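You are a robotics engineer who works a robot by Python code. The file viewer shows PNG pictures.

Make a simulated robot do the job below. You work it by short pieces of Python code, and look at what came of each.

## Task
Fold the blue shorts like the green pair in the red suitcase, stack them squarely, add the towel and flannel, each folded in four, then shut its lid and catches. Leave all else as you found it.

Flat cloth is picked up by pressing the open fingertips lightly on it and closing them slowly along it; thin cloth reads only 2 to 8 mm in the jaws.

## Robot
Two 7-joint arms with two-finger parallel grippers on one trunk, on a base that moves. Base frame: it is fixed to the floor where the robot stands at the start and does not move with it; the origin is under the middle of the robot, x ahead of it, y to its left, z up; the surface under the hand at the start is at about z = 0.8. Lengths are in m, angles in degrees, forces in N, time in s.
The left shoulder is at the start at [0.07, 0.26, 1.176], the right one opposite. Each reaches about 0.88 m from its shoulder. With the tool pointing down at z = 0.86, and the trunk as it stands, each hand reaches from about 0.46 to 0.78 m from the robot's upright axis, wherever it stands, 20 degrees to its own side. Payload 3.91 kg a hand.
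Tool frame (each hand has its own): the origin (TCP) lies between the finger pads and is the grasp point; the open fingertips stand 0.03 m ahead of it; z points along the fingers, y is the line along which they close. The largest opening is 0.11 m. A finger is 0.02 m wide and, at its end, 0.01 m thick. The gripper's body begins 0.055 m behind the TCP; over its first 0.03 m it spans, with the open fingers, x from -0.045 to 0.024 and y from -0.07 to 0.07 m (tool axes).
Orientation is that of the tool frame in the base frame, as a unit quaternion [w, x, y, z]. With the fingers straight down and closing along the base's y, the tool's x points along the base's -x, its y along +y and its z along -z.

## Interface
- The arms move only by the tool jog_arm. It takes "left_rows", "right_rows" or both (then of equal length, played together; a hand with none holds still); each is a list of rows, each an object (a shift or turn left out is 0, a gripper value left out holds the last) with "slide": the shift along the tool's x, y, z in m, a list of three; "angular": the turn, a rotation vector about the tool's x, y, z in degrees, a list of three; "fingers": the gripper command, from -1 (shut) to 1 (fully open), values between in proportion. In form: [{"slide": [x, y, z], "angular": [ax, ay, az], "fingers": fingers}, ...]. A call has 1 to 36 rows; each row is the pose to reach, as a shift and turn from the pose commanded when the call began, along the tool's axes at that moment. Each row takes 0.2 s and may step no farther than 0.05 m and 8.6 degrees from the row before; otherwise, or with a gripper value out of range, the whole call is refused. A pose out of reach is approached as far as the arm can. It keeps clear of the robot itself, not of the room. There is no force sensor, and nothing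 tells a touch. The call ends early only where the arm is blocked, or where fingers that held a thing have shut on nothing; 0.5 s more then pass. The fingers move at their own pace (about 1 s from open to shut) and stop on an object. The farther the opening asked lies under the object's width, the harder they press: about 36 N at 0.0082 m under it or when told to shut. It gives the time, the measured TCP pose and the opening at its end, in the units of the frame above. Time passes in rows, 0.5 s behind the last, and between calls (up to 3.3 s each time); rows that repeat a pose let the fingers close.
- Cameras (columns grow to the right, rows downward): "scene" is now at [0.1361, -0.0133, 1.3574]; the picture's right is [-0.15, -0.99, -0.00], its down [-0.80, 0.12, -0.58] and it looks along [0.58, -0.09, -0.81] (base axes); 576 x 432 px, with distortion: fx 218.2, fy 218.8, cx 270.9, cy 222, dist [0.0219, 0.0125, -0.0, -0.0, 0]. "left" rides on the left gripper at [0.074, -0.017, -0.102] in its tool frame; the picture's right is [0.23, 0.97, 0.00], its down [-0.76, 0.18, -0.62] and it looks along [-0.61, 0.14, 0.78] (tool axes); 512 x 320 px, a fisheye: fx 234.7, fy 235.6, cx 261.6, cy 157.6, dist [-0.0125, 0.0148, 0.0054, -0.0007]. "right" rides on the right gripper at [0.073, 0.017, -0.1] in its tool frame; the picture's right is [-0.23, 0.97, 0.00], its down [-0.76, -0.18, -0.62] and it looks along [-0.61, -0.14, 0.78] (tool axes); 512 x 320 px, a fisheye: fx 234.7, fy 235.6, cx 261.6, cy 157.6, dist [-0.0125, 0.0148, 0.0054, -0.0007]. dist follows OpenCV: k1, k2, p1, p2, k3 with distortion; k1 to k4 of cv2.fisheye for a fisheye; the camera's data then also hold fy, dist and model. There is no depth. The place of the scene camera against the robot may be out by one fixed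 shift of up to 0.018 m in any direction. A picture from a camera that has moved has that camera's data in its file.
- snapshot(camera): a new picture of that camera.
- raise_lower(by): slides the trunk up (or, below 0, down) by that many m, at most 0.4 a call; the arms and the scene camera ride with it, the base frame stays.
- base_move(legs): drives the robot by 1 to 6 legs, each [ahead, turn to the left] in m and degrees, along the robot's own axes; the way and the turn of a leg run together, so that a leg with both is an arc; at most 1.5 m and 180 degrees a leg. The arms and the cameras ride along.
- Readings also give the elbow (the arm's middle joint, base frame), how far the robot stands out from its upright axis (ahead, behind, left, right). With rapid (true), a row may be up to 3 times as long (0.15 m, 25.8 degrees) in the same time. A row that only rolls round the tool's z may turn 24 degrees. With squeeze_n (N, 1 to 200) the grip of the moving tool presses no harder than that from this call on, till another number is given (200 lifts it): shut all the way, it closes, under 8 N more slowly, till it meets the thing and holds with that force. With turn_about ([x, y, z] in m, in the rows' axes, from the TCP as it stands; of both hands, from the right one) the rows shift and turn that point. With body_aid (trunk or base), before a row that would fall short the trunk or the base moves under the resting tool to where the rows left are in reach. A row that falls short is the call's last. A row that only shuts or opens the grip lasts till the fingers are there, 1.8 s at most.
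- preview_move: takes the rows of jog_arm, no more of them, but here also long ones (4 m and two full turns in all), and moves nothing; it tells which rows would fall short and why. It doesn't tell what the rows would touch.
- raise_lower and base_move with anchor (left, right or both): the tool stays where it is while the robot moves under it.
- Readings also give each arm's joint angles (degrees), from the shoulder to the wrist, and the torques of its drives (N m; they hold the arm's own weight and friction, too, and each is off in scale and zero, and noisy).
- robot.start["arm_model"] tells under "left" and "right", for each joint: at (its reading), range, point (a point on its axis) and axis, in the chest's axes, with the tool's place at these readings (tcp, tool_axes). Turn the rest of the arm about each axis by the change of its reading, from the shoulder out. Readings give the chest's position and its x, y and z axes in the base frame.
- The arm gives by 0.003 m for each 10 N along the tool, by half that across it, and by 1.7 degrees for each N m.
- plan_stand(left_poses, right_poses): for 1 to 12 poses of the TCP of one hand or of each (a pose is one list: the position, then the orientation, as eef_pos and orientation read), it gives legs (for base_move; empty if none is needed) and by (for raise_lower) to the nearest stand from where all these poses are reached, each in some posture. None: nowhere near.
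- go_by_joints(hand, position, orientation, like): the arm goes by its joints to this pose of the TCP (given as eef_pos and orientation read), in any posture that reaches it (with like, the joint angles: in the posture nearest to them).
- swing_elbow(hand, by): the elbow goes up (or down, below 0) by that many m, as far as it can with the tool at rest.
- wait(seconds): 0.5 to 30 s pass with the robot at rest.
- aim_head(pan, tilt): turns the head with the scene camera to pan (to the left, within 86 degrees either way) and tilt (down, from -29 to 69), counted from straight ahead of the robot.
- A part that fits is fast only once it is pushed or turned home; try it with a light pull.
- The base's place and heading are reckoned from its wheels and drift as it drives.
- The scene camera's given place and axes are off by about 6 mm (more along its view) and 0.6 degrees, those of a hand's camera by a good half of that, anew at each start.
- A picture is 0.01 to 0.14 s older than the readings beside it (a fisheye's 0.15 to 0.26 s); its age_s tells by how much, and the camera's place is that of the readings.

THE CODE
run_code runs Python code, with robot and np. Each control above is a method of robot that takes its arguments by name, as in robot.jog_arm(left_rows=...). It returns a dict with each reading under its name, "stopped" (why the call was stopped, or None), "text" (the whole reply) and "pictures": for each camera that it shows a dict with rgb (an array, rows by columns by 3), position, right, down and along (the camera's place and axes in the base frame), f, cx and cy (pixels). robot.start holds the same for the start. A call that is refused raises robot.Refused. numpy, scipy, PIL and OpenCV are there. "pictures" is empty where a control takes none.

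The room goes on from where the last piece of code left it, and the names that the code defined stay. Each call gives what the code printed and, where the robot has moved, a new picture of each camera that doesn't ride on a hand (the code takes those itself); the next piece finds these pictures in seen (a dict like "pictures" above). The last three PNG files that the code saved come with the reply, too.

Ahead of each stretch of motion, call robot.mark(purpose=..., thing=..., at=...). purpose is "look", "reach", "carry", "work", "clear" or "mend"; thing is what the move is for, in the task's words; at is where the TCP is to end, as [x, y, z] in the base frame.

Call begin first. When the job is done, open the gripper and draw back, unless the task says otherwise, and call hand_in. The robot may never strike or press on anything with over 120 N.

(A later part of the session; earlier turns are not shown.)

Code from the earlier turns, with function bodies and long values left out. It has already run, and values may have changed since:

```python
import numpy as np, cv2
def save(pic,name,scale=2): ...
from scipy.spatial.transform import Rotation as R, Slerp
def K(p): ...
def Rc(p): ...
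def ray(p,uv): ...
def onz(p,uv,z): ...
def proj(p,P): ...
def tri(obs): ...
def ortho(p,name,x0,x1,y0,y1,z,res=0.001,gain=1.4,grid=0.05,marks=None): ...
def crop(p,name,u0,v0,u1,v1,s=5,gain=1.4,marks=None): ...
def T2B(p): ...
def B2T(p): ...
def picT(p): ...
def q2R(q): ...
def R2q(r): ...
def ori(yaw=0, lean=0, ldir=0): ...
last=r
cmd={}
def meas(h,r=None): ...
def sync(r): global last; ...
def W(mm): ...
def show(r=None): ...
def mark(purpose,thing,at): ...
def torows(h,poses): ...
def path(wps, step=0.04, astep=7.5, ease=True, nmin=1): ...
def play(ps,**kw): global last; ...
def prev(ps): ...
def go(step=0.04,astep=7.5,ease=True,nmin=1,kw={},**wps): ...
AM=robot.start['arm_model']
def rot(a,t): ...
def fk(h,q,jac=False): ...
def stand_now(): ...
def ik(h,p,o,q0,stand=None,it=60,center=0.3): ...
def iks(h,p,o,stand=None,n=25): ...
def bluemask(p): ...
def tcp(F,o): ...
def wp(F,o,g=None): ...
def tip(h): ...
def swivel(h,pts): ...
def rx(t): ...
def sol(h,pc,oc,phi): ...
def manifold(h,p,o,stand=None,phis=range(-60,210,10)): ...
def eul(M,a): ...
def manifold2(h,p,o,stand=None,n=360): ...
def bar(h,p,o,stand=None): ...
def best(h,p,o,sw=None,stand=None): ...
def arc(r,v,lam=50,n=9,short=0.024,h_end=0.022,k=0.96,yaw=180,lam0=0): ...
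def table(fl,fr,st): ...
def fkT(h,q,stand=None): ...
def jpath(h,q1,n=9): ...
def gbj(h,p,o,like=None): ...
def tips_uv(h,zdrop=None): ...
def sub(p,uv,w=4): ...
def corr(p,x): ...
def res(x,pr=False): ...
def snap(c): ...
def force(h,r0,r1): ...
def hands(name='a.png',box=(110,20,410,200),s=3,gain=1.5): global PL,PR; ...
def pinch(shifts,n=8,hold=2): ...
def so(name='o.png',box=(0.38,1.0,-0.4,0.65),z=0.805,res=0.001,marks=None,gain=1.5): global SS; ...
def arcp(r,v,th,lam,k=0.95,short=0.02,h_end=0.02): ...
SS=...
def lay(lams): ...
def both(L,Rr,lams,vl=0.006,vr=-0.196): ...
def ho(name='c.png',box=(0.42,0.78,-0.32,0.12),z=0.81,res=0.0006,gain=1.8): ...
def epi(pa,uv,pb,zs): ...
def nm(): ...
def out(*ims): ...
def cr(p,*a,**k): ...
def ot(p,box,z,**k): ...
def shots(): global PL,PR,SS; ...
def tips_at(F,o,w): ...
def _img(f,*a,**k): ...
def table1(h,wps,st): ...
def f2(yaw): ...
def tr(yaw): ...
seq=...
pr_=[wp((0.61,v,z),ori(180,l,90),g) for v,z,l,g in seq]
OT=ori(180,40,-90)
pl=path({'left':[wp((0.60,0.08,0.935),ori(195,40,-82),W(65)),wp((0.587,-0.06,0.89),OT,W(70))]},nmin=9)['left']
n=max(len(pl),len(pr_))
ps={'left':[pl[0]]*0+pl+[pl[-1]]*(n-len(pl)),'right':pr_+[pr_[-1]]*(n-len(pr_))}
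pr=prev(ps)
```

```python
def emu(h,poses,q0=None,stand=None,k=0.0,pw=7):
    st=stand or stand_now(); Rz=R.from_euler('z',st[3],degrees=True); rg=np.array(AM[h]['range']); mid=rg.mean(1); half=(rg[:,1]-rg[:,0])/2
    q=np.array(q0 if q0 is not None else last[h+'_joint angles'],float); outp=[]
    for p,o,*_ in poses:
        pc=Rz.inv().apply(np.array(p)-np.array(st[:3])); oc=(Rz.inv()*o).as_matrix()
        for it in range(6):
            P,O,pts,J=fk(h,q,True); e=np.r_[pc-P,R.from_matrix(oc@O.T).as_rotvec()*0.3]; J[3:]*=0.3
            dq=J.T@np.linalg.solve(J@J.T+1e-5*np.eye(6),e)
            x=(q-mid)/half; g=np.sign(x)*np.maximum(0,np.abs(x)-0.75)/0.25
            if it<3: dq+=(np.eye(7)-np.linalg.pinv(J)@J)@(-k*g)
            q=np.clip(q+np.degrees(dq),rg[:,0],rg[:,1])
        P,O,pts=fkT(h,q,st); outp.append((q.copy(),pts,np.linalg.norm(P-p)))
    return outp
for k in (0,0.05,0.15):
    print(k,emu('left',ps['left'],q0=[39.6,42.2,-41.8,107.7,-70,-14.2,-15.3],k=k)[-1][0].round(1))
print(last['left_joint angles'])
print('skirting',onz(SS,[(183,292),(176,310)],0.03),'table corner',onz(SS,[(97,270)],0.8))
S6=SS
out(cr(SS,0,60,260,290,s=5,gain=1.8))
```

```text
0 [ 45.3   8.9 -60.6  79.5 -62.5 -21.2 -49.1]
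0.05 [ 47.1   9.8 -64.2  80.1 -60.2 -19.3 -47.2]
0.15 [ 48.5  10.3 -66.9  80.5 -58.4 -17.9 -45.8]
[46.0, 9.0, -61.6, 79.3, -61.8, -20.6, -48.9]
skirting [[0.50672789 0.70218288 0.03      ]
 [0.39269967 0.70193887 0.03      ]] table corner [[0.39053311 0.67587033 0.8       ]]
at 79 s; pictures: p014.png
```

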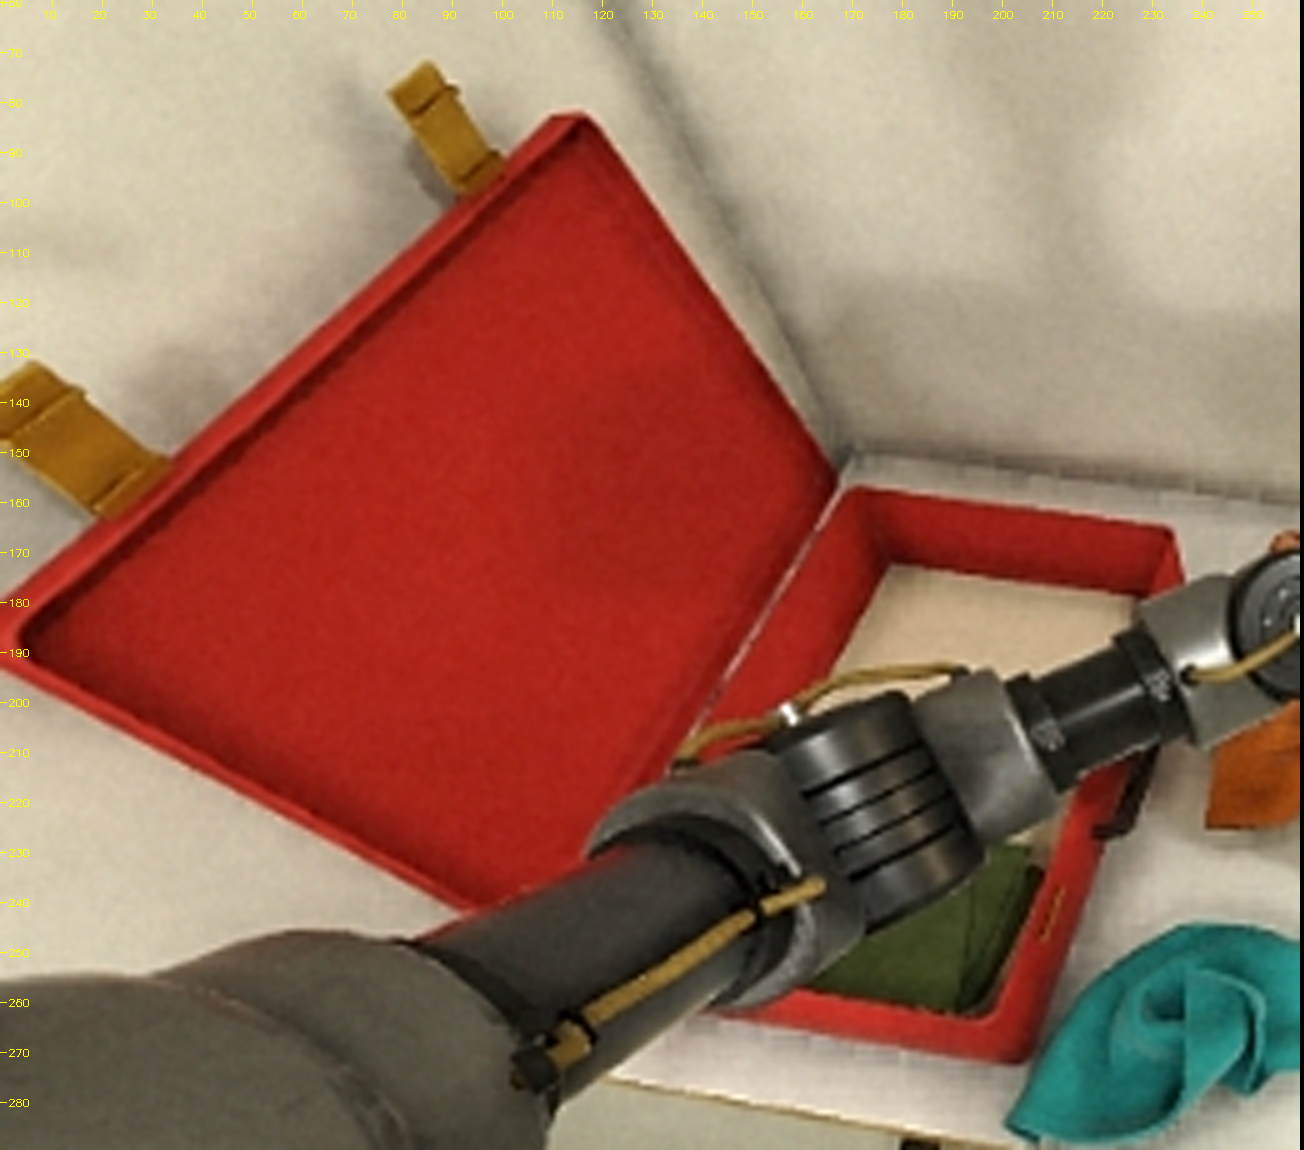

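```python
def emush(h,wps,q0=None,stand=None,start=None,every=2):
    c0=cmd[h]
    if start is not None: cmd[h]=start[:2]
    ps=path({h:wps})[h]; cmd[h]=c0
    E=emu(h,ps,q0,stand,k=0.02)
    for i,(e,p) in enumerate(zip(E,ps)):
        if i%every==0 or i==len(E)-1: print(p[0].round(2),e[0].round(0),'elb',e[1][3].round(2),'w5',e[1][4].round(2),'err %.3f'%e[2])
    return E[-1][0]
OT=ori(180,14,-90)
g=[wp((0.585,-0.146,0.81),OT),wp((0.585,-0.164,0.815),OT)]
lift=[wp((0.585,-0.13,0.89),ori(185,22,-85)),wp((0.59,-0.03,0.98),ori(200,28,-70)),wp((0.61,0.14,1.05),ori(230,28,-40))]
over=[wp((0.66,0.36,1.06),ori(262,28,-8)),wp((0.68,0.477,1.02),ori(270,28,0)),wp((0.655,0.477,0.97),ori(270,28,0)),wp((0.508,0.477,0.84),ori(270,25,0))]
q=emush('left',g+lift)
for st in [(0.112,0.035,1.349,0),(0.112,0.035,1.349,25)]:
    print(st)
    Rz=R.from_euler('z',st[3],degrees=True); c=np.array([st[0],st[1],0]); s0=(Rz.apply(lift[-1][0]-c)+c,Rz*lift[-1][1])
    print(s0[0]); emush('left',over[(1 if st[3] else 0):],q,st,s0)
```

```text
[ 0.59 -0.05  0.89] [ 46.   6. -64.  74. -61. -23. -50.] elb [0.46 0.3  1.1 ] w5 [0.61 0.12 1.09] err 0.000
[ 0.59 -0.11  0.84] [ 51. -11. -72.  49. -61. -29. -51.] elb [0.47 0.19 1.13] w5 [0.61 0.01 1.07] err 0.000
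[ 0.58 -0.15  0.86] [ 55. -23. -73.  33. -61. -29. -51.] elb [0.46 0.12 1.16] w5 [ 0.61 -0.05  1.1 ] err 0.000
[ 0.58 -0.11  0.93] [ 54.  -8. -65.  68. -74. -36. -29.] elb [0.49 0.21 1.14] w5 [0.61 0.02 1.16] err 0.000
[ 0.58 -0.05  0.99] [ 55.   2. -61.  89. -84. -37.  -8.] elb [0.49 0.28 1.14] w5 [0.6  0.08 1.21] err 0.000
[0.59 0.02 1.03] [ 62.  13. -66. 105. -84. -33.  15.] elb [0.51 0.35 1.18] w5 [0.57 0.14 1.26] err 0.002
[0.59 0.09 1.06] [ 70.  23. -72. 117. -84. -30.  35.] elb [0.52 0.41 1.24] w5 [0.55 0.19 1.3 ] err 0.001
[0.6  0.15 1.08] [ 75.  31. -75. 123. -84. -28.  45.] elb [0.51 0.46 1.27] w5 [0.54 0.23 1.32] err 0.000
(0.112, 0.035, 1.349, 0)
[0.59921092 0.14905312 1.07648843]
[0.6  0.17 1.08] [ 76.  33. -76. 124. -83. -28.  48.] elb [0.51 0.48 1.28] w5 [0.54 0.25 1.32] err 0.000
[0.62 0.25 1.08] [ 78.  43. -77. 124. -81. -27.  51.] elb [0.47 0.53 1.29] w5 [0.54 0.31 1.33] err 0.000
[0.64 0.33 1.09] [ 79.  52. -78. 121. -79. -27.  51.] elb [0.44 0.57 1.3 ] w5 [0.55 0.37 1.33] err 0.000
[0.65 0.41 1.08] [ 78.  60. -78. 114. -73. -25.  43.] elb [0.39 0.61 1.31] w5 [0.55 0.44 1.32] err 0.000
[0.67 0.48 1.05] [ 73.  66. -79. 105. -64. -24.  32.] elb [0.36 0.63 1.3 ] w5 [0.56 0.5  1.29] err 0.000
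[0.63 0.48 0.98] [ 63.  68. -82. 108. -52. -29.  28.] elb [0.34 0.63 1.28] w5 [0.53 0.51 1.22] err 0.000
[0.58 0.48 0.92] [ 54.  70. -85. 110. -40. -34.  23.] elb [0.31 0.64 1.26] w5 [0.48 0.52 1.16] err 0.000
[0.51 0.48 0.88] [ 44.  73. -90. 114. -24. -38.  15.] elb [0.28 0.65 1.25] w5 [0.42 0.52 1.11] err 0.000
[0.5  0.48 0.87] [ 42.  74. -91. 114. -20. -38.  13.] elb [0.27 0.65 1.25] w5 [0.4  0.52 1.1 ] err 0.000
(0.112, 0.035, 1.349, 25)
[0.50536212 0.34427146 1.07648843]
[0.53 0.36 1.08] [ 76.  31. -75. 117. -81. -27.  41.] elb [0.3  0.59 1.27] w5 [0.44 0.41 1.32] err 0.000
[0.6  0.41 1.07] [ 77.  30. -75.  98. -74. -24.  25.] elb [0.3  0.59 1.28] w5 [0.5  0.46 1.31] err 0.000
[0.64 0.45 1.07] [ 78.  27. -77.  84. -69. -22.  17.] elb [0.31 0.58 1.28] w5 [0.53 0.49 1.3 ] err 0.000
[0.66 0.47 1.06] [ 78.  26. -78.  76. -66. -21.  14.] elb [0.32 0.57 1.28] w5 [0.55 0.51 1.29] err 0.000
[0.66 0.48 1.03] [ 76.  26. -79.  76. -64. -23.  15.] elb [0.32 0.57 1.27] w5 [0.54 0.51 1.27] err 0.000
[0.63 0.48 0.98] [ 70.  29. -80.  80. -59. -26.  14.] elb [0.29 0.58 1.24] w5 [0.52 0.51 1.21] err 0.000
[0.6  0.48 0.94] [ 65.  32. -82.  85. -55. -29.  13.] elb [0.27 0.59 1.21] w5 [0.49 0.51 1.17] err 0.000
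[0.55 0.48 0.9 ] [ 61.  36. -83.  89. -50. -31.  11.] elb [0.24 0.6  1.19] w5 [0.45 0.52 1.14] err 0.000
[0.51 0.48 0.87] [ 56.  41. -85.  95. -46. -34.   9.] elb [0.2  0.61 1.18] w5 [0.41 0.52 1.11] err 0.000
[0.5  0.48 0.87] [ 55.  42. -85.  96. -44. -35.   9.] elb [0.19 0.61 1.18] w5 [0.39 0.52 1.1 ] err 0.000
at 79 s; pictures: none, as the robot has not moved
```

```python
OT=ori(180,16,-90)
g=[wp((0.585,-0.13,0.85),ori(180,20,-90),W(52)),wp((0.585,-0.146,0.808),OT),wp((0.585,-0.164,0.813),OT)]
lift=[wp((0.585,-0.135,0.88),ori(184,24,-86)),wp((0.59,-0.06,0.96),ori(195,32,-72)),wp((0.61,0.04,1.04),ori(215,36,-52))]
pr=prev(path({'left':g})); pr=prev(path({'left':g+lift}))
q=emush('left',g+lift,every=5)
for hd in (35,42):
    st=(0.112,0.035,1.349,hd); print(st)
    Rz=R.from_euler('z',st[3],degrees=True); c=np.array([st[0],st[1],0]); s0=(Rz.apply(lift[-1][0]-c)+c,Rz*lift[-1][1])
    print(s0[0]); emush('left',over[1:],q,st,s0)
```

```text
6 rows: left hand would fall short: row 5, 6 (row 5: the arm would meet the robot's body; short by 0.01 m and 1.0 degrees; the last pose is in reach with the trunk moved by -0.05 m; with body_aid the robot looks for a place from which the rows are in reach)
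14 rows: left hand would fall short: row 5 (row 5: the arm would meet the robot's body; short by 0.021 m and 1.0 degrees; another posture of the arm reaches the last pose; with body_aid the robot looks for a place from which the rows are in reach)
[ 0.59 -0.06  0.91] [ 48.   5. -63.  76. -64. -24. -46.] elb [0.47 0.3  1.1 ] w5 [0.61 0.11 1.11] err 0.000
[ 0.58 -0.15  0.87] [ 55. -17. -75.  44. -62. -28. -46.] elb [0.47 0.15 1.15] w5 [ 0.61 -0.03  1.1 ] err 0.000
[ 0.59 -0.02  1.01] [ 54.  10. -60. 101. -80. -38.  -2.] elb [0.49 0.33 1.14] w5 [0.58 0.13 1.22] err 0.000
[0.6  0.05 1.06] [ 61.  20. -62. 116. -84. -37.  23.] elb [0.51 0.39 1.19] w5 [0.55 0.18 1.28] err 0.000
(0.112, 0.035, 1.349, 35)
[0.50020678 0.32989238 1.06427051]
[0.52 0.35 1.06] [ 63.  19. -62. 110. -81. -36.  19.] elb [0.24 0.56 1.19] w5 [0.41 0.42 1.28] err 0.000
[0.59 0.4  1.06] [ 67.  16. -62.  90. -74. -32.   6.] elb [0.26 0.55 1.22] w5 [0.47 0.47 1.28] err 0.000
[0.64 0.44 1.06] [ 70.  13. -64.  73. -70. -29.  -2.] elb [0.28 0.54 1.24] w5 [0.51 0.5  1.28] err 0.000
[0.66 0.47 1.05] [ 73.  10. -65.  61. -68. -27.  -5.] elb [0.3  0.53 1.25] w5 [0.53 0.51 1.28] err 0.000
[0.67 0.48 1.05] [ 74.   7. -66.  55. -67. -28.  -3.] elb [0.31 0.52 1.26] w5 [0.54 0.51 1.27] err 0.000
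[0.64 0.48 1.  ] [ 68.  11. -67.  61. -63. -30.  -3.] elb [0.28 0.53 1.22] w5 [0.52 0.52 1.22] err 0.000
[0.61 0.48 0.96] [ 63.  15. -68.  67. -61. -31.  -3.] elb [0.26 0.54 1.19] w5 [0.49 0.52 1.18] err 0.000
[0.57 0.48 0.92] [ 58.  19. -70.  73. -58. -33.  -3.] elb [0.23 0.55 1.17] w5 [0.46 0.52 1.15] err 0.000
[0.53 0.48 0.89] [ 54.  24. -71.  79. -55. -35.  -4.] elb [0.19 0.56 1.15] w5 [0.42 0.52 1.11] err 0.000
[0.5  0.48 0.87] [ 50.  28. -72.  84. -53. -36.  -4.] elb [0.16 0.57 1.13] w5 [0.39 0.52 1.09] err 0.000
(0.112, 0.035, 1.349, 42)
[0.46137481 0.3750048  1.06427051]
[0.49 0.39 1.06] [ 63.  18. -63. 109. -81. -37.  19.] elb [0.18 0.56 1.19] w5 [0.37 0.45 1.28] err 0.000
[0.57 0.42 1.06] [ 67.  11. -64.  85. -73. -33.   4.] elb [0.22 0.54 1.22] w5 [0.44 0.48 1.28] err 0.000
[0.63 0.45 1.06] [ 72.   4. -65.  65. -67. -28.  -5.] elb [0.26 0.52 1.24] w5 [0.49 0.5  1.28] err 0.000
[0.66 0.47 1.05] [ 75.  -2. -67.  48. -64. -25. -11.] elb [0.29 0.49 1.26] w5 [0.52 0.51 1.28] err 0.000
[0.67 0.48 1.05] [ 77.  -5. -68.  38. -63. -23. -13.] elb [0.31 0.47 1.27] w5 [0.54 0.51 1.27] err 0.000
[0.64 0.48 1.  ] [ 71.  -1. -69.  46. -60. -26. -12.] elb [0.28 0.49 1.24] w5 [0.51 0.51 1.23] err 0.000
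[0.61 0.48 0.96] [ 66.   3. -71.  54. -58. -28. -11.] elb [0.25 0.51 1.2 ] w5 [0.49 0.51 1.19] err 0.000
[0.57 0.48 0.92] [ 61.   8. -72.  62. -56. -30. -10.] elb [0.22 0.52 1.17] w5 [0.45 0.52 1.15] err 0.000
[0.53 0.48 0.89] [ 56.  14. -73.  70. -54. -33.  -9.] elb [0.18 0.53 1.15] w5 [0.41 0.52 1.12] err 0.000
[0.5  0.48 0.87] [ 53.  18. -74.  76. -53. -34.  -9.] elb [0.15 0.54 1.13] w5 [0.38 0.52 1.09] err 0.000
at 79 s; pictures: scene
```

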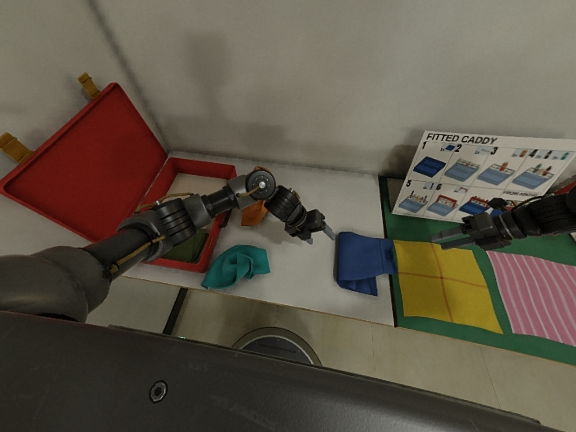

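```python
mark('reach','blue shorts',(0.585,-0.14,0.84))
r=robot.base_move(legs=[[0,-8]]); sync(r); show(); shots()
out(ot(SS,(0.42,0.75,-0.4,0.0),0.818,res=0.0007),ot(PL,(0.42,0.75,-0.4,0.0),0.818,res=0.0007,gain=2),ot(PR,(0.42,0.75,-0.4,0.0),0.818,res=0.0007,gain=2))
g=[wp((0.583,-0.135,0.855),ori(180,22,-90),W(52)),wp((0.585,-0.146,0.808),OT),wp((0.585,-0.164,0.813),OT)]
pr=prev(path({'left':g}))
```

```text
left p [ 0.5727 -0.1088  0.9129] err [0. 0. 0.] z [-0.09 -0.64 -0.77] y [-0.11 -0.76  0.64] w 0.0699 q [45.9, 9.0, -61.6, 79.3, -61.8, -20.6, -48.9] elb [0.5  0.27 1.1 ]
right p [ 0.5453 -0.4676  0.9582] err [0. 0. 0.] z [ 0.08  0.57 -0.82] y [-0.12 -0.81 -0.58] w 0.0502 q [75.6, 59.4, -101.4, 73.4, -54.9, 33.4, -72.1] elb [ 0.3  -0.57  1.29]
base [0.106 0.036] -8.0 chest z 1.349 t 80.4 stopped None
6 rows: every row is in reach
at 80 s; pictures: scene, p015.png
```

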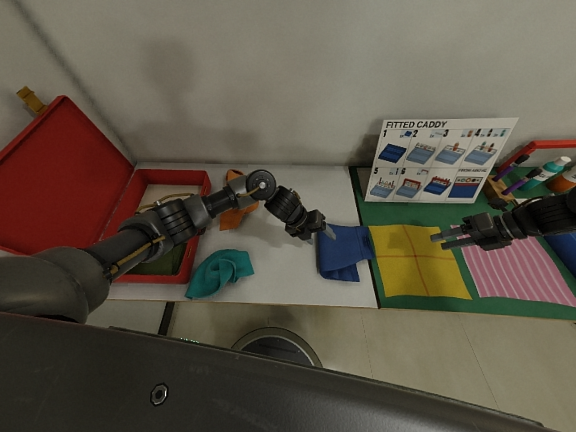

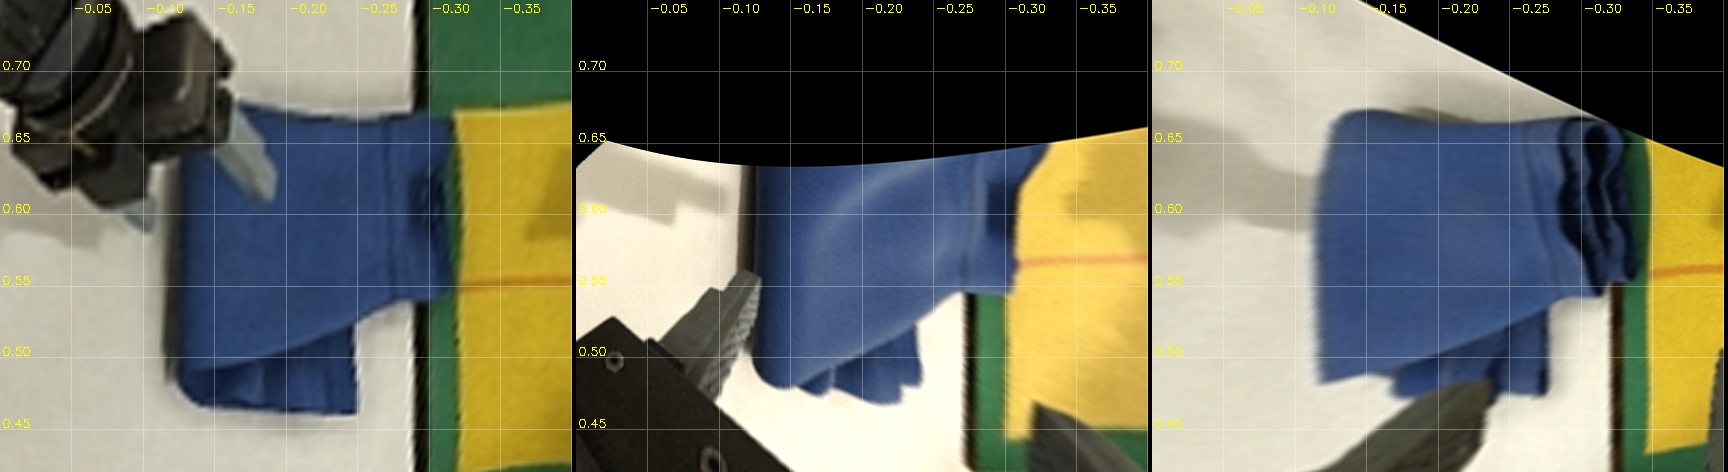

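```python
r0=last
r=go(left=[wp((0.583,-0.136,0.855),ori(180,21,-90),W(52)),wp((0.585,-0.144,0.825),OT),wp((0.585,-0.144,0.8085),OT)],step=0.02); show(); print(force('left',r0,r),tip('left'))
P1=snap('left')
r=pinch({'left':(0,-0.017,0.0025)},n=7); show(); shots()
out(cr(P1,140,0,400,200,s=3,gain=2),cr(PL,140,0,400,200,s=3,gain=2)); out(cr(PR,100,0,300,160,s=4,gain=2))
```

```text
left p [ 0.5856 -0.1351  0.8389] err [0.6 0.7 1.6] z [-0.   -0.28 -0.96] y [ 0.   -0.96  0.28] w 0.0517 q [52.3, -8.3, -72.6, 50.3, -63.4, -31.9, -43.1] elb [0.5  0.16 1.13]
right p [ 0.5455 -0.4663  0.959 ] err [0.2 1.4 0.8] z [ 0.08  0.57 -0.82] y [-0.12 -0.81 -0.57] w 0.0502 q [75.5, 59.4, -101.4, 73.4, -54.9, 33.4, -72.1] elb [ 0.3  -0.57  1.29]
base [0.106 0.036] -8.0 chest z 1.3492 t 82.1 stopped None
[0.1 2.7 6. ] [ 0.58548021 -0.14342483  0.81008517]
left p [ 0.5858 -0.1513  0.8423] err [0.8 1.4 2.5] z [ 0.   -0.28 -0.96] y [ 0.   -0.96  0.28] w 0.0091 q [53.1, -10.9, -72.9, 46.8, -62.3, -31.3, -44.0] elb [0.49 0.14 1.14]
right p [ 0.5455 -0.4661  0.9589] err [0.2 1.6 0.7] z [ 0.08  0.57 -0.82] y [-0.12 -0.81 -0.57] w 0.0502 q [75.5, 59.4, -101.4, 73.4, -54.9, 33.4, -72.1] elb [ 0.3  -0.57  1.29]
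base [0.106 0.036] -8.0 chest z 1.349 t 84.0 stopped None
at 84 s; pictures: scene, p016.png, p017.png
```

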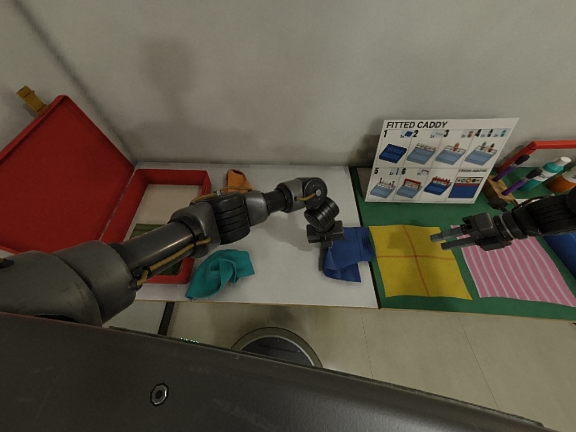

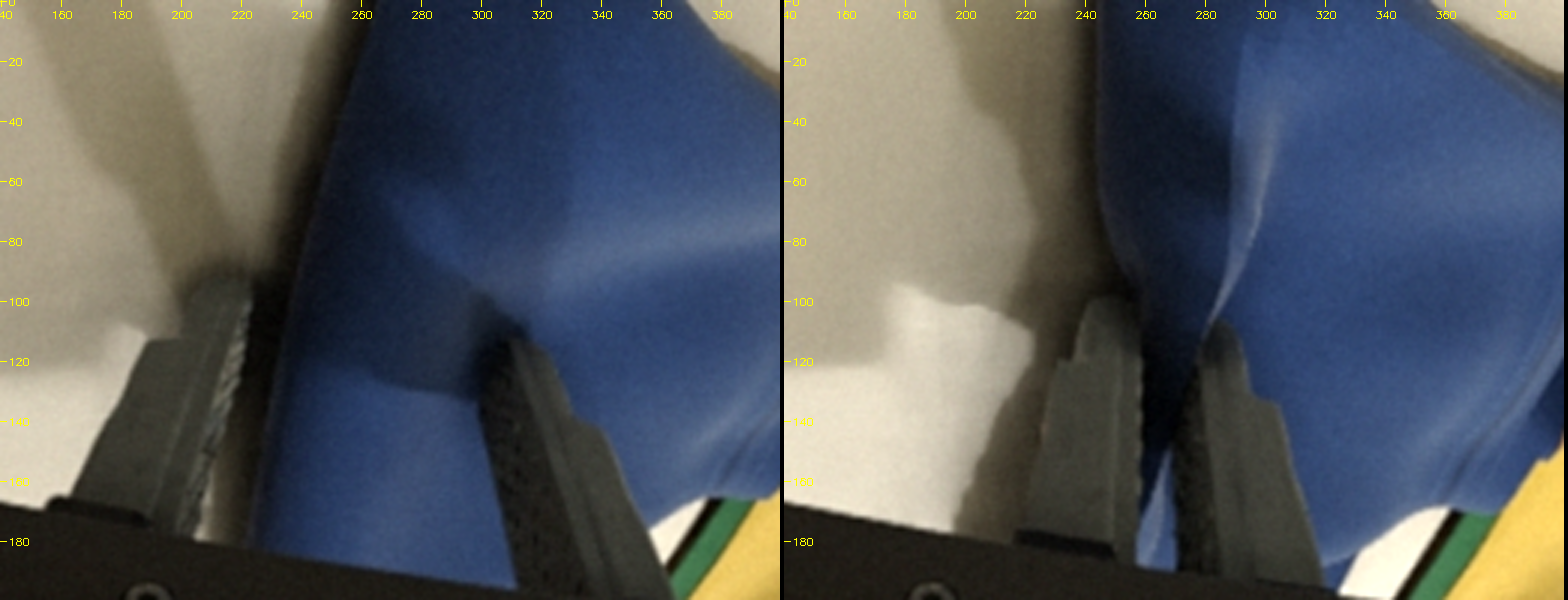

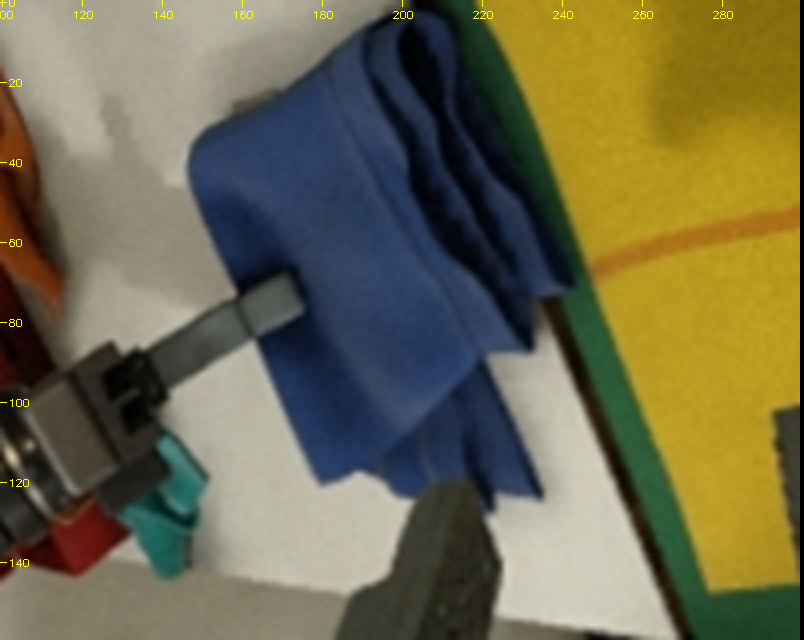

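```python
lift=[wp((0.585,-0.15,0.87),ori(180,24,-90)),wp((0.59,-0.11,0.96),ori(190,33,-78)),wp((0.61,-0.02,1.06),ori(215,38,-55))]
ps=path({'left':lift},step=0.03); pr=prev(ps)
if 'every row' in pr['text']:
    mark('carry','blue shorts',(0.5,0.477,0.87))
    r=play(ps); show(); shots()
    out(cr(PL,100,0,440,220,s=3,gain=2),cr(PR,0,0,260,220,s=3,gain=2)); out(cr(SS,180,100,380,300,s=5,gain=2))
```

```text
11 rows: every row is in reach
left p [ 0.5999 -0.0037  1.083 ] err [ 0.5  1.1 -0.6] z [ 0.36 -0.51 -0.79] y [ 0.45 -0.65  0.62] w 0.0084 q [76.0, 24.3, -81.2, 121.0, -69.3, -36.4, 37.2] elb [0.57 0.36 1.27]
right p [ 0.5461 -0.4665  0.9584] err [0.8 1.1 0.2] z [ 0.08  0.57 -0.82] y [-0.12 -0.81 -0.57] w 0.0502 q [75.5, 59.4, -101.4, 73.4, -54.9, 33.4, -72.1] elb [ 0.3  -0.57  1.29]
base [0.106 0.036] -8.0 chest z 1.3491 t 86.8 stopped None
at 88 s; pictures: scene, p018.png, p019.png
```

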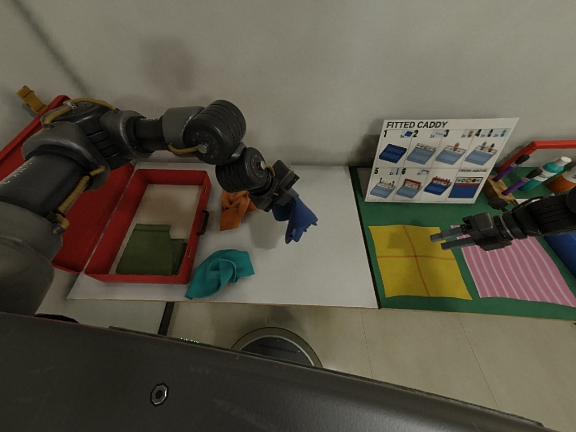

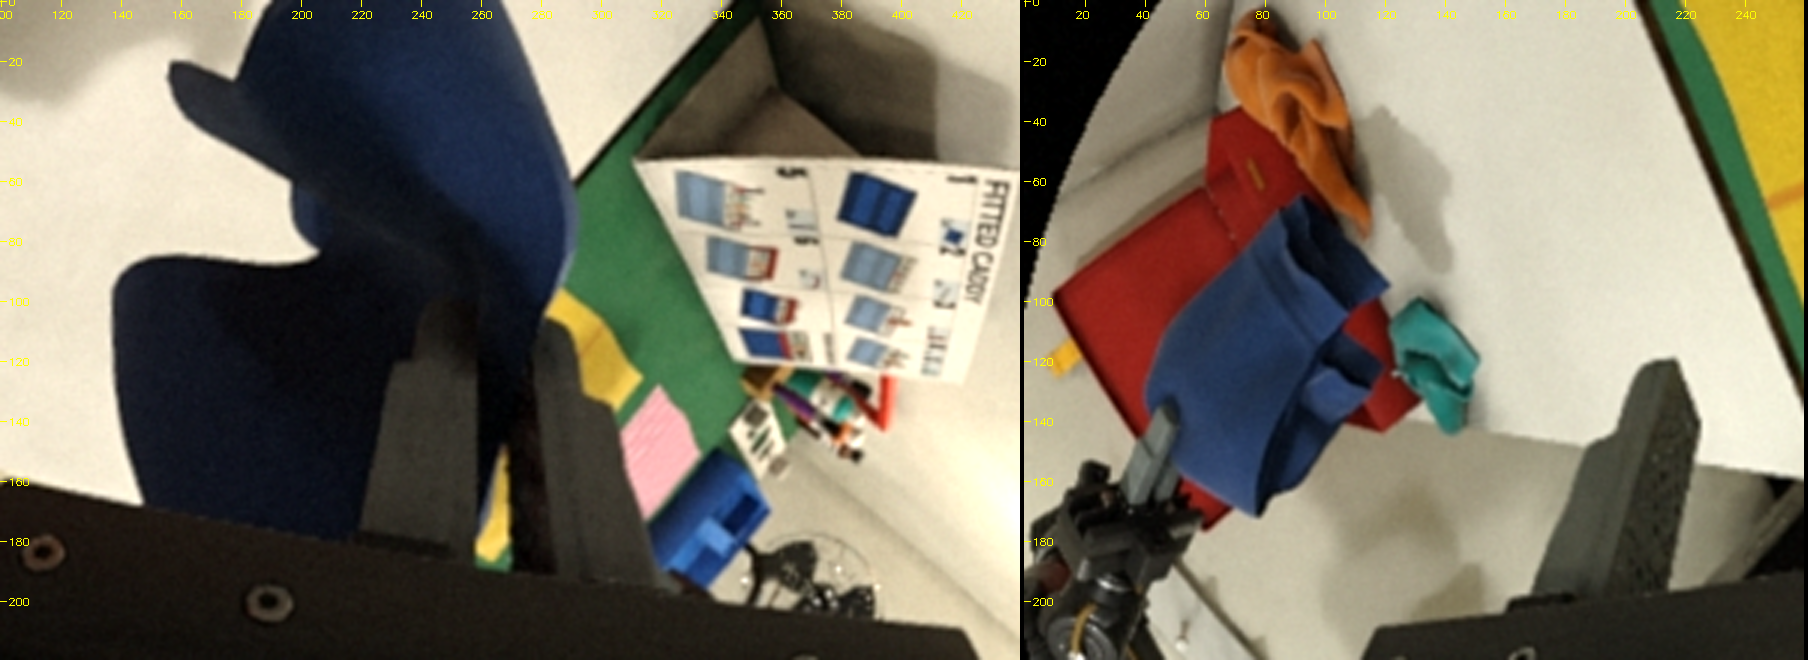

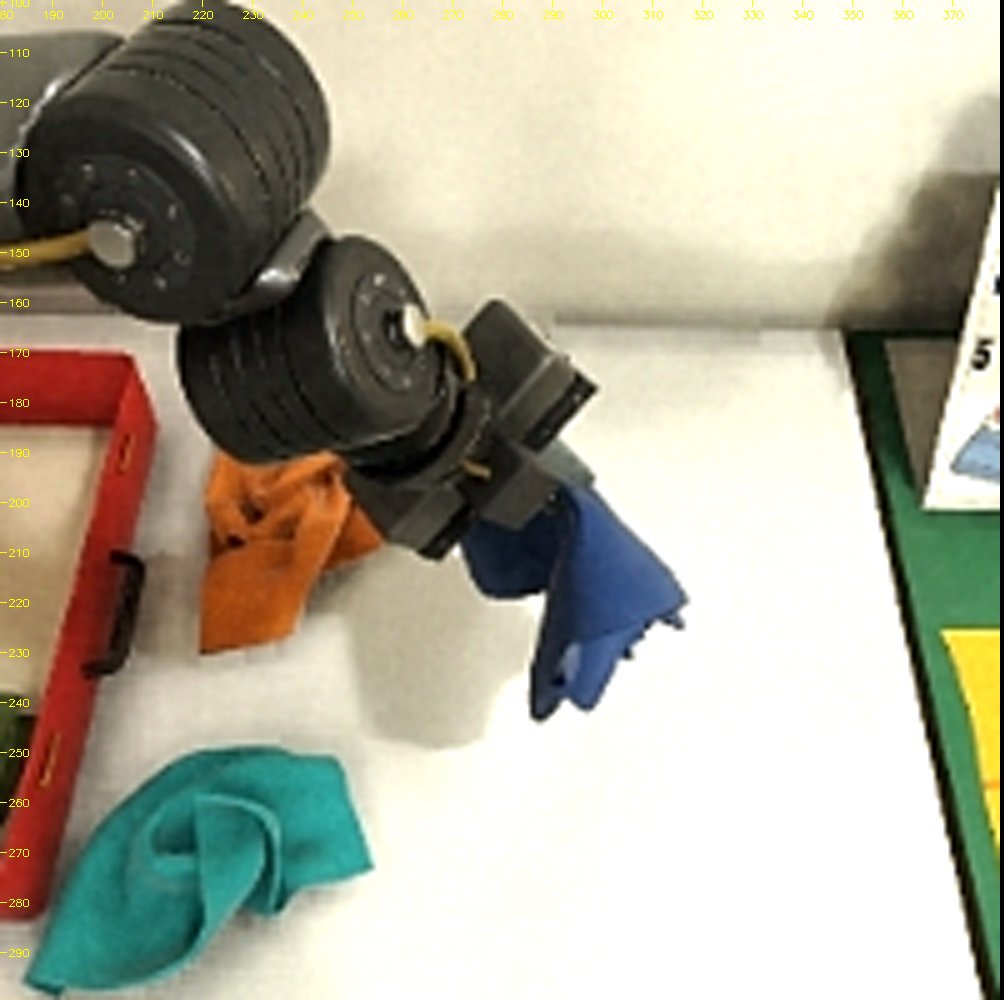

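```python
for a,b in [((317,220),(107,109)),((316,225),(121,95)),((287,243),(78,171)),((287,243),(118,124)),((297,241),(112,133)),((305,231),(118,124)),((297,241),(118,124))]:
    print(a,b,tri([(SS,a),(PR,b)]))
for z in (0.9,0.94,0.98): print(z,onz(PL,[(137,95),(157,22)],z).round(3).tolist(),proj(SS,onz(PL,[(137,95),(157,22)],z)).round(0).tolist())
out(ot(SS,(0.40,0.92,0.05,0.65),0.81,res=0.0007,gain=2))
S7=SS
```

```text
(317, 220) (107, 109) (array([ 0.59775468, -0.10321172,  0.94576791]), [0.01, 0.01])
(316, 225) (121, 95) (array([ 0.60396381, -0.10671089,  0.90880594]), [0.0084, 0.0084])
(287, 243) (78, 171) (array([ 0.49768741, -0.00171496,  1.04459944]), [0.0183, 0.0183])
(287, 243) (118, 124) (array([ 0.54166917, -0.01069319,  0.91635404]), [0.0003, 0.0003])
(297, 241) (112, 133) (array([ 0.53648995, -0.03867587,  0.94384962]), [0.0012, 0.0012])
(305, 231) (118, 124) (array([ 0.56044726, -0.06708241,  0.93525122]), [0.0128, 0.0128])
(297, 241) (118, 124) (array([ 0.54578978, -0.04103431,  0.92310153]), [0.0, 0.0])
0.9 [[0.545, -0.011, 0.9], [0.624, 0.019, 0.9]] [[287.0, 244.0], [278.0, 223.0]]
0.94 [[0.556, 0.006, 0.94], [0.622, 0.032, 0.94]] [[282.0, 235.0], [274.0, 216.0]]
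0.98 [[0.568, 0.024, 0.98], [0.621, 0.044, 0.98]] [[276.0, 225.0], [270.0, 209.0]]
at 88 s; pictures: p020.png
```

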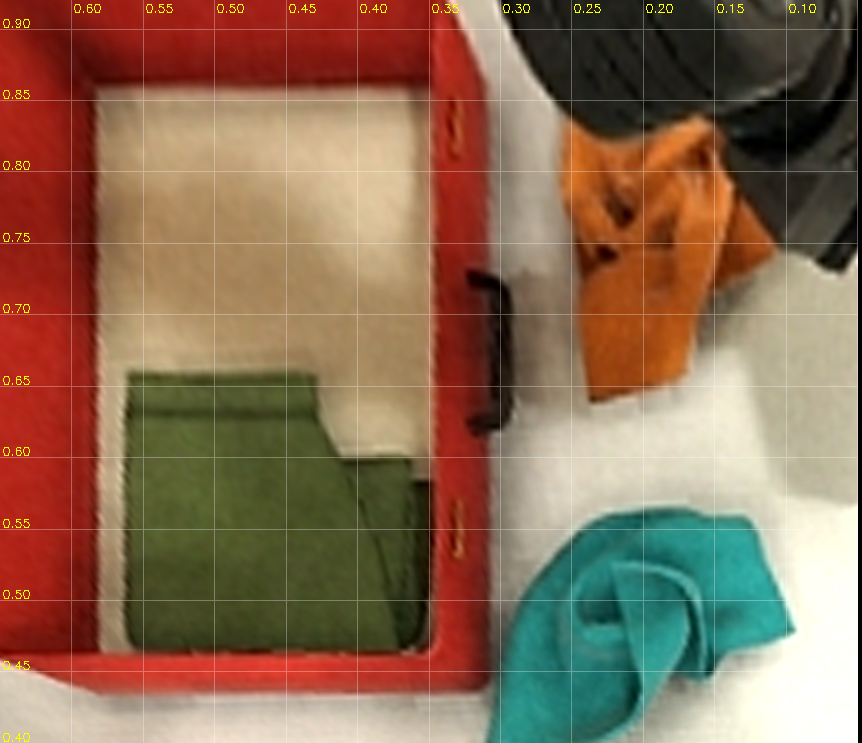

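```python
r=robot.base_move(legs=[[0,43]]); sync(r); show(); shots()
out(ot(SS,(0.40,0.92,0.05,0.65),0.81,res=0.0007,gain=2),cr(PR,100,0,512,220,s=2,gain=2))
over=[wp((0.62,0.42,1.055),ori(266,38,-4)),wp((0.70,0.474,1.0),ori(270,38,0))]
down=[wp((0.66,0.474,0.93),ori(270,38,0)),wp((0.59,0.474,0.875),ori(270,36,0)),wp((0.508,0.474,0.845),ori(270,27,0))]
pr=prev(path({'left':over+down})); q=emush('left',over+down,every=3)
```

```text
left p [0.56   0.2315 1.0833] err [0. 0. 0.] z [ 0.55 -0.28 -0.79] y [ 0.7  -0.36  0.62] w 0.0084 q [76.0, 24.2, -81.0, 120.8, -69.4, -36.1, 37.5] elb [0.37 0.54 1.27]
right p [ 0.7284 -0.2031  0.9585] err [0. 0. 0.] z [-0.19  0.54 -0.82] y [ 0.27 -0.77 -0.58] w 0.0502 q [75.5, 59.4, -101.4, 73.4, -55.0, 33.4, -72.2] elb [ 0.56 -0.41  1.29]
base [0.106 0.029] 19.7 chest z 1.3491 t 94.8 stopped stopped in leg 1: the robot was blocked (the scanner: something stands in an arm's way); the commanded pose is now the measured one
16 rows: every row is in reach
[0.56 0.26 1.08] [ 76.  28. -81. 121. -69. -36.  37.] elb [0.35 0.56 1.27] w5 [0.45 0.35 1.3 ] err 0.000
[0.58 0.37 1.08] [ 75.  40. -79. 116. -64. -34.  32.] elb [0.29 0.61 1.28] w5 [0.45 0.44 1.3 ] err 0.000
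[0.64 0.45 1.06] [ 74.  40. -78.  98. -57. -31.  22.] elb [0.29 0.61 1.27] w5 [0.49 0.49 1.27] err 0.000
[0.66 0.47 0.98] [ 66.  37. -81.  86. -43. -30.   9.] elb [0.29 0.59 1.23] w5 [0.51 0.51 1.19] err 0.000
[0.58 0.47 0.9 ] [ 56.  44. -85.  94. -31. -34.   4.] elb [0.23 0.61 1.19] w5 [0.43 0.52 1.11] err 0.000
[0.49 0.47 0.87] [ 53.  49. -87. 102. -38. -36.  10.] elb [0.2  0.63 1.19] w5 [0.39 0.52 1.1 ] err 0.000
at 97 s; pictures: scene, p021.png
```

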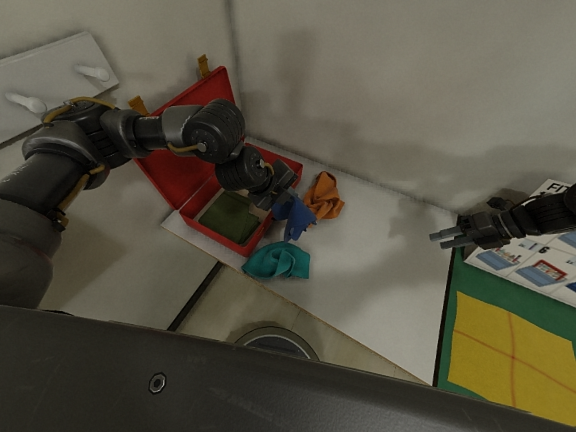

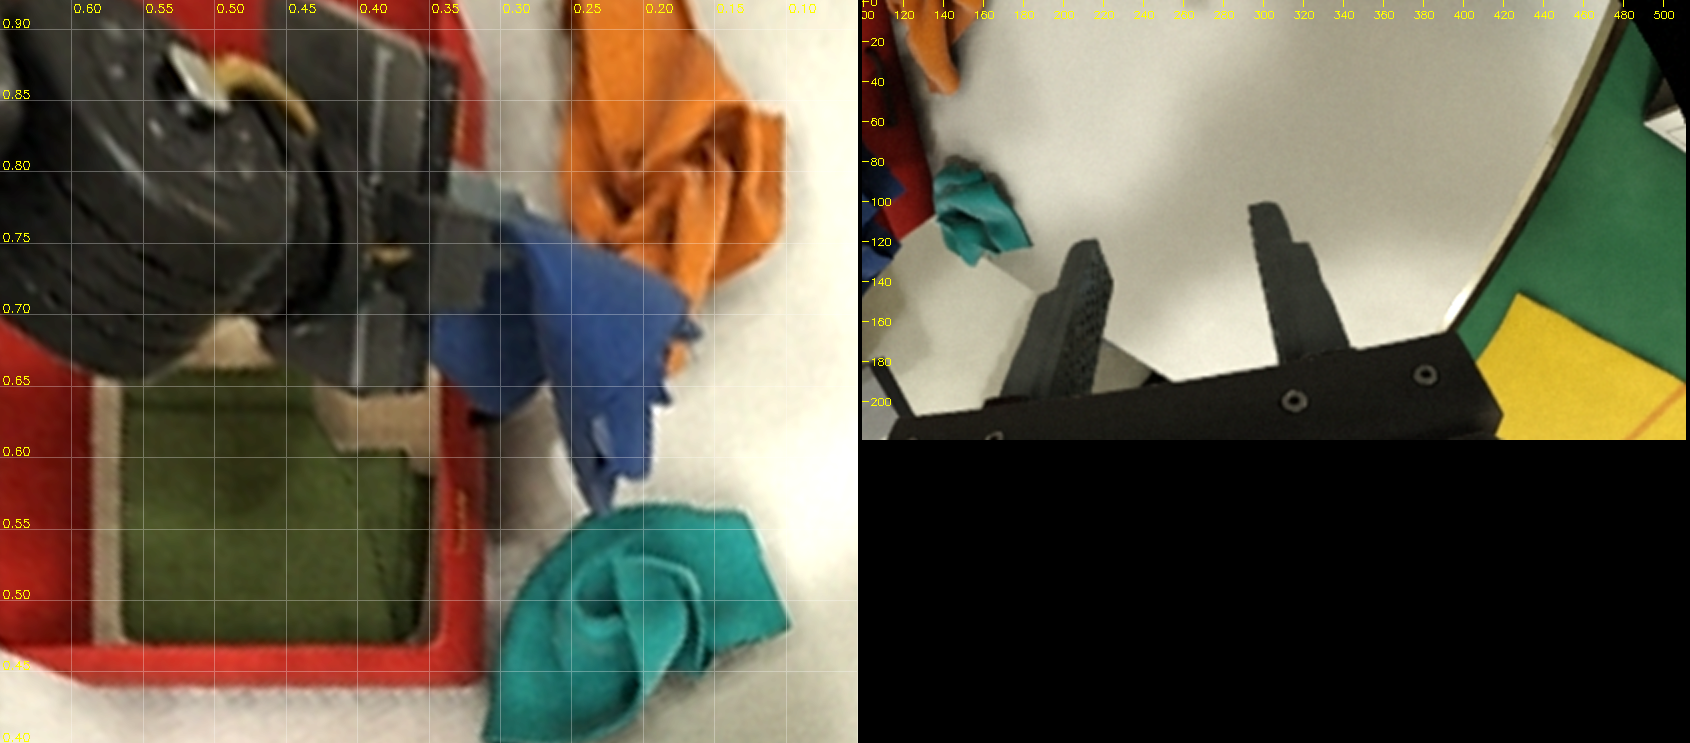

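```python
def onv(p,uv,v):
    d=ray(p,uv); t=(v-p['position'][1])/d[:,1]; return p['position']+d*t[:,None]
out(cr(SS,0,10,200,190,s=6,gain=1.8))
print(onv(SS,[(87,31),(119,82),(0,58),(0,143)],0.70).round(3))
print(onv(SS,[(77,68),(7,95)],0.695).round(3), onv(SS,[(104,76),(38,106)],0.64).round(3))
print(r['text'][-600:])
print(fkT('left',last['left_joint angles'])[2].round(3)); print(fkT('right',last['right_joint angles'])[2].round(3))
```

```text
[[0.539 0.7   1.335]
 [0.543 0.7   1.241]
 [0.382 0.7   1.337]
 [0.279 0.7   1.24 ]]
[[0.476 0.695 1.295]
 [0.346 0.695 1.297]] [[0.49  0.64  1.289]
 [0.357 0.64  1.291]]
dth: 0.0502
right_joint angles: [75.5, 59.4, -101.4, 73.4, -55.0, 33.4, -72.2]
right_joint torques: [18.68, 4.59, 7.53, 0.29, 0.12, 0.61, 0.18]
right_elbow: [0.385, -0.58, 1.289]
trunk travel left (down, up): [-0.859, 0.081]
robot x, y, heading: [0.1093, -0.0097, -0.8]
stands out: [0.61, 0.28, 0.45, 0.64]
chest position: [0.1113, -0.0066, 1.3491]
chest axes: [[0.9999, -0.0114, -0.0003], [0.0114, 0.9999, 0.0002], [0.0003, -0.0002, 1.0]]
head pan, tilt: [10.0, 58.1]
stopped in leg 1: the robot was blocked (the scanner: something stands in an arm's way); the commanded pose is now the measured one
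[[0.109 0.233 1.349]
 [0.085 0.302 1.349]
 [0.163 0.379 1.324]
 [0.37  0.539 1.267]
 [0.458 0.324 1.299]
 [0.457 0.284 1.233]
 [0.487 0.269 1.19 ]]
[[ 0.236 -0.12   1.349]
 [ 0.26  -0.188  1.349]
 [ 0.346 -0.261  1.335]
 [ 0.563 -0.409  1.289]
 [ 0.753 -0.316  1.19 ]
 [ 0.764 -0.308  1.114]
 [ 0.753 -0.278  1.069]]
at 97 s; pictures: p022.png
```

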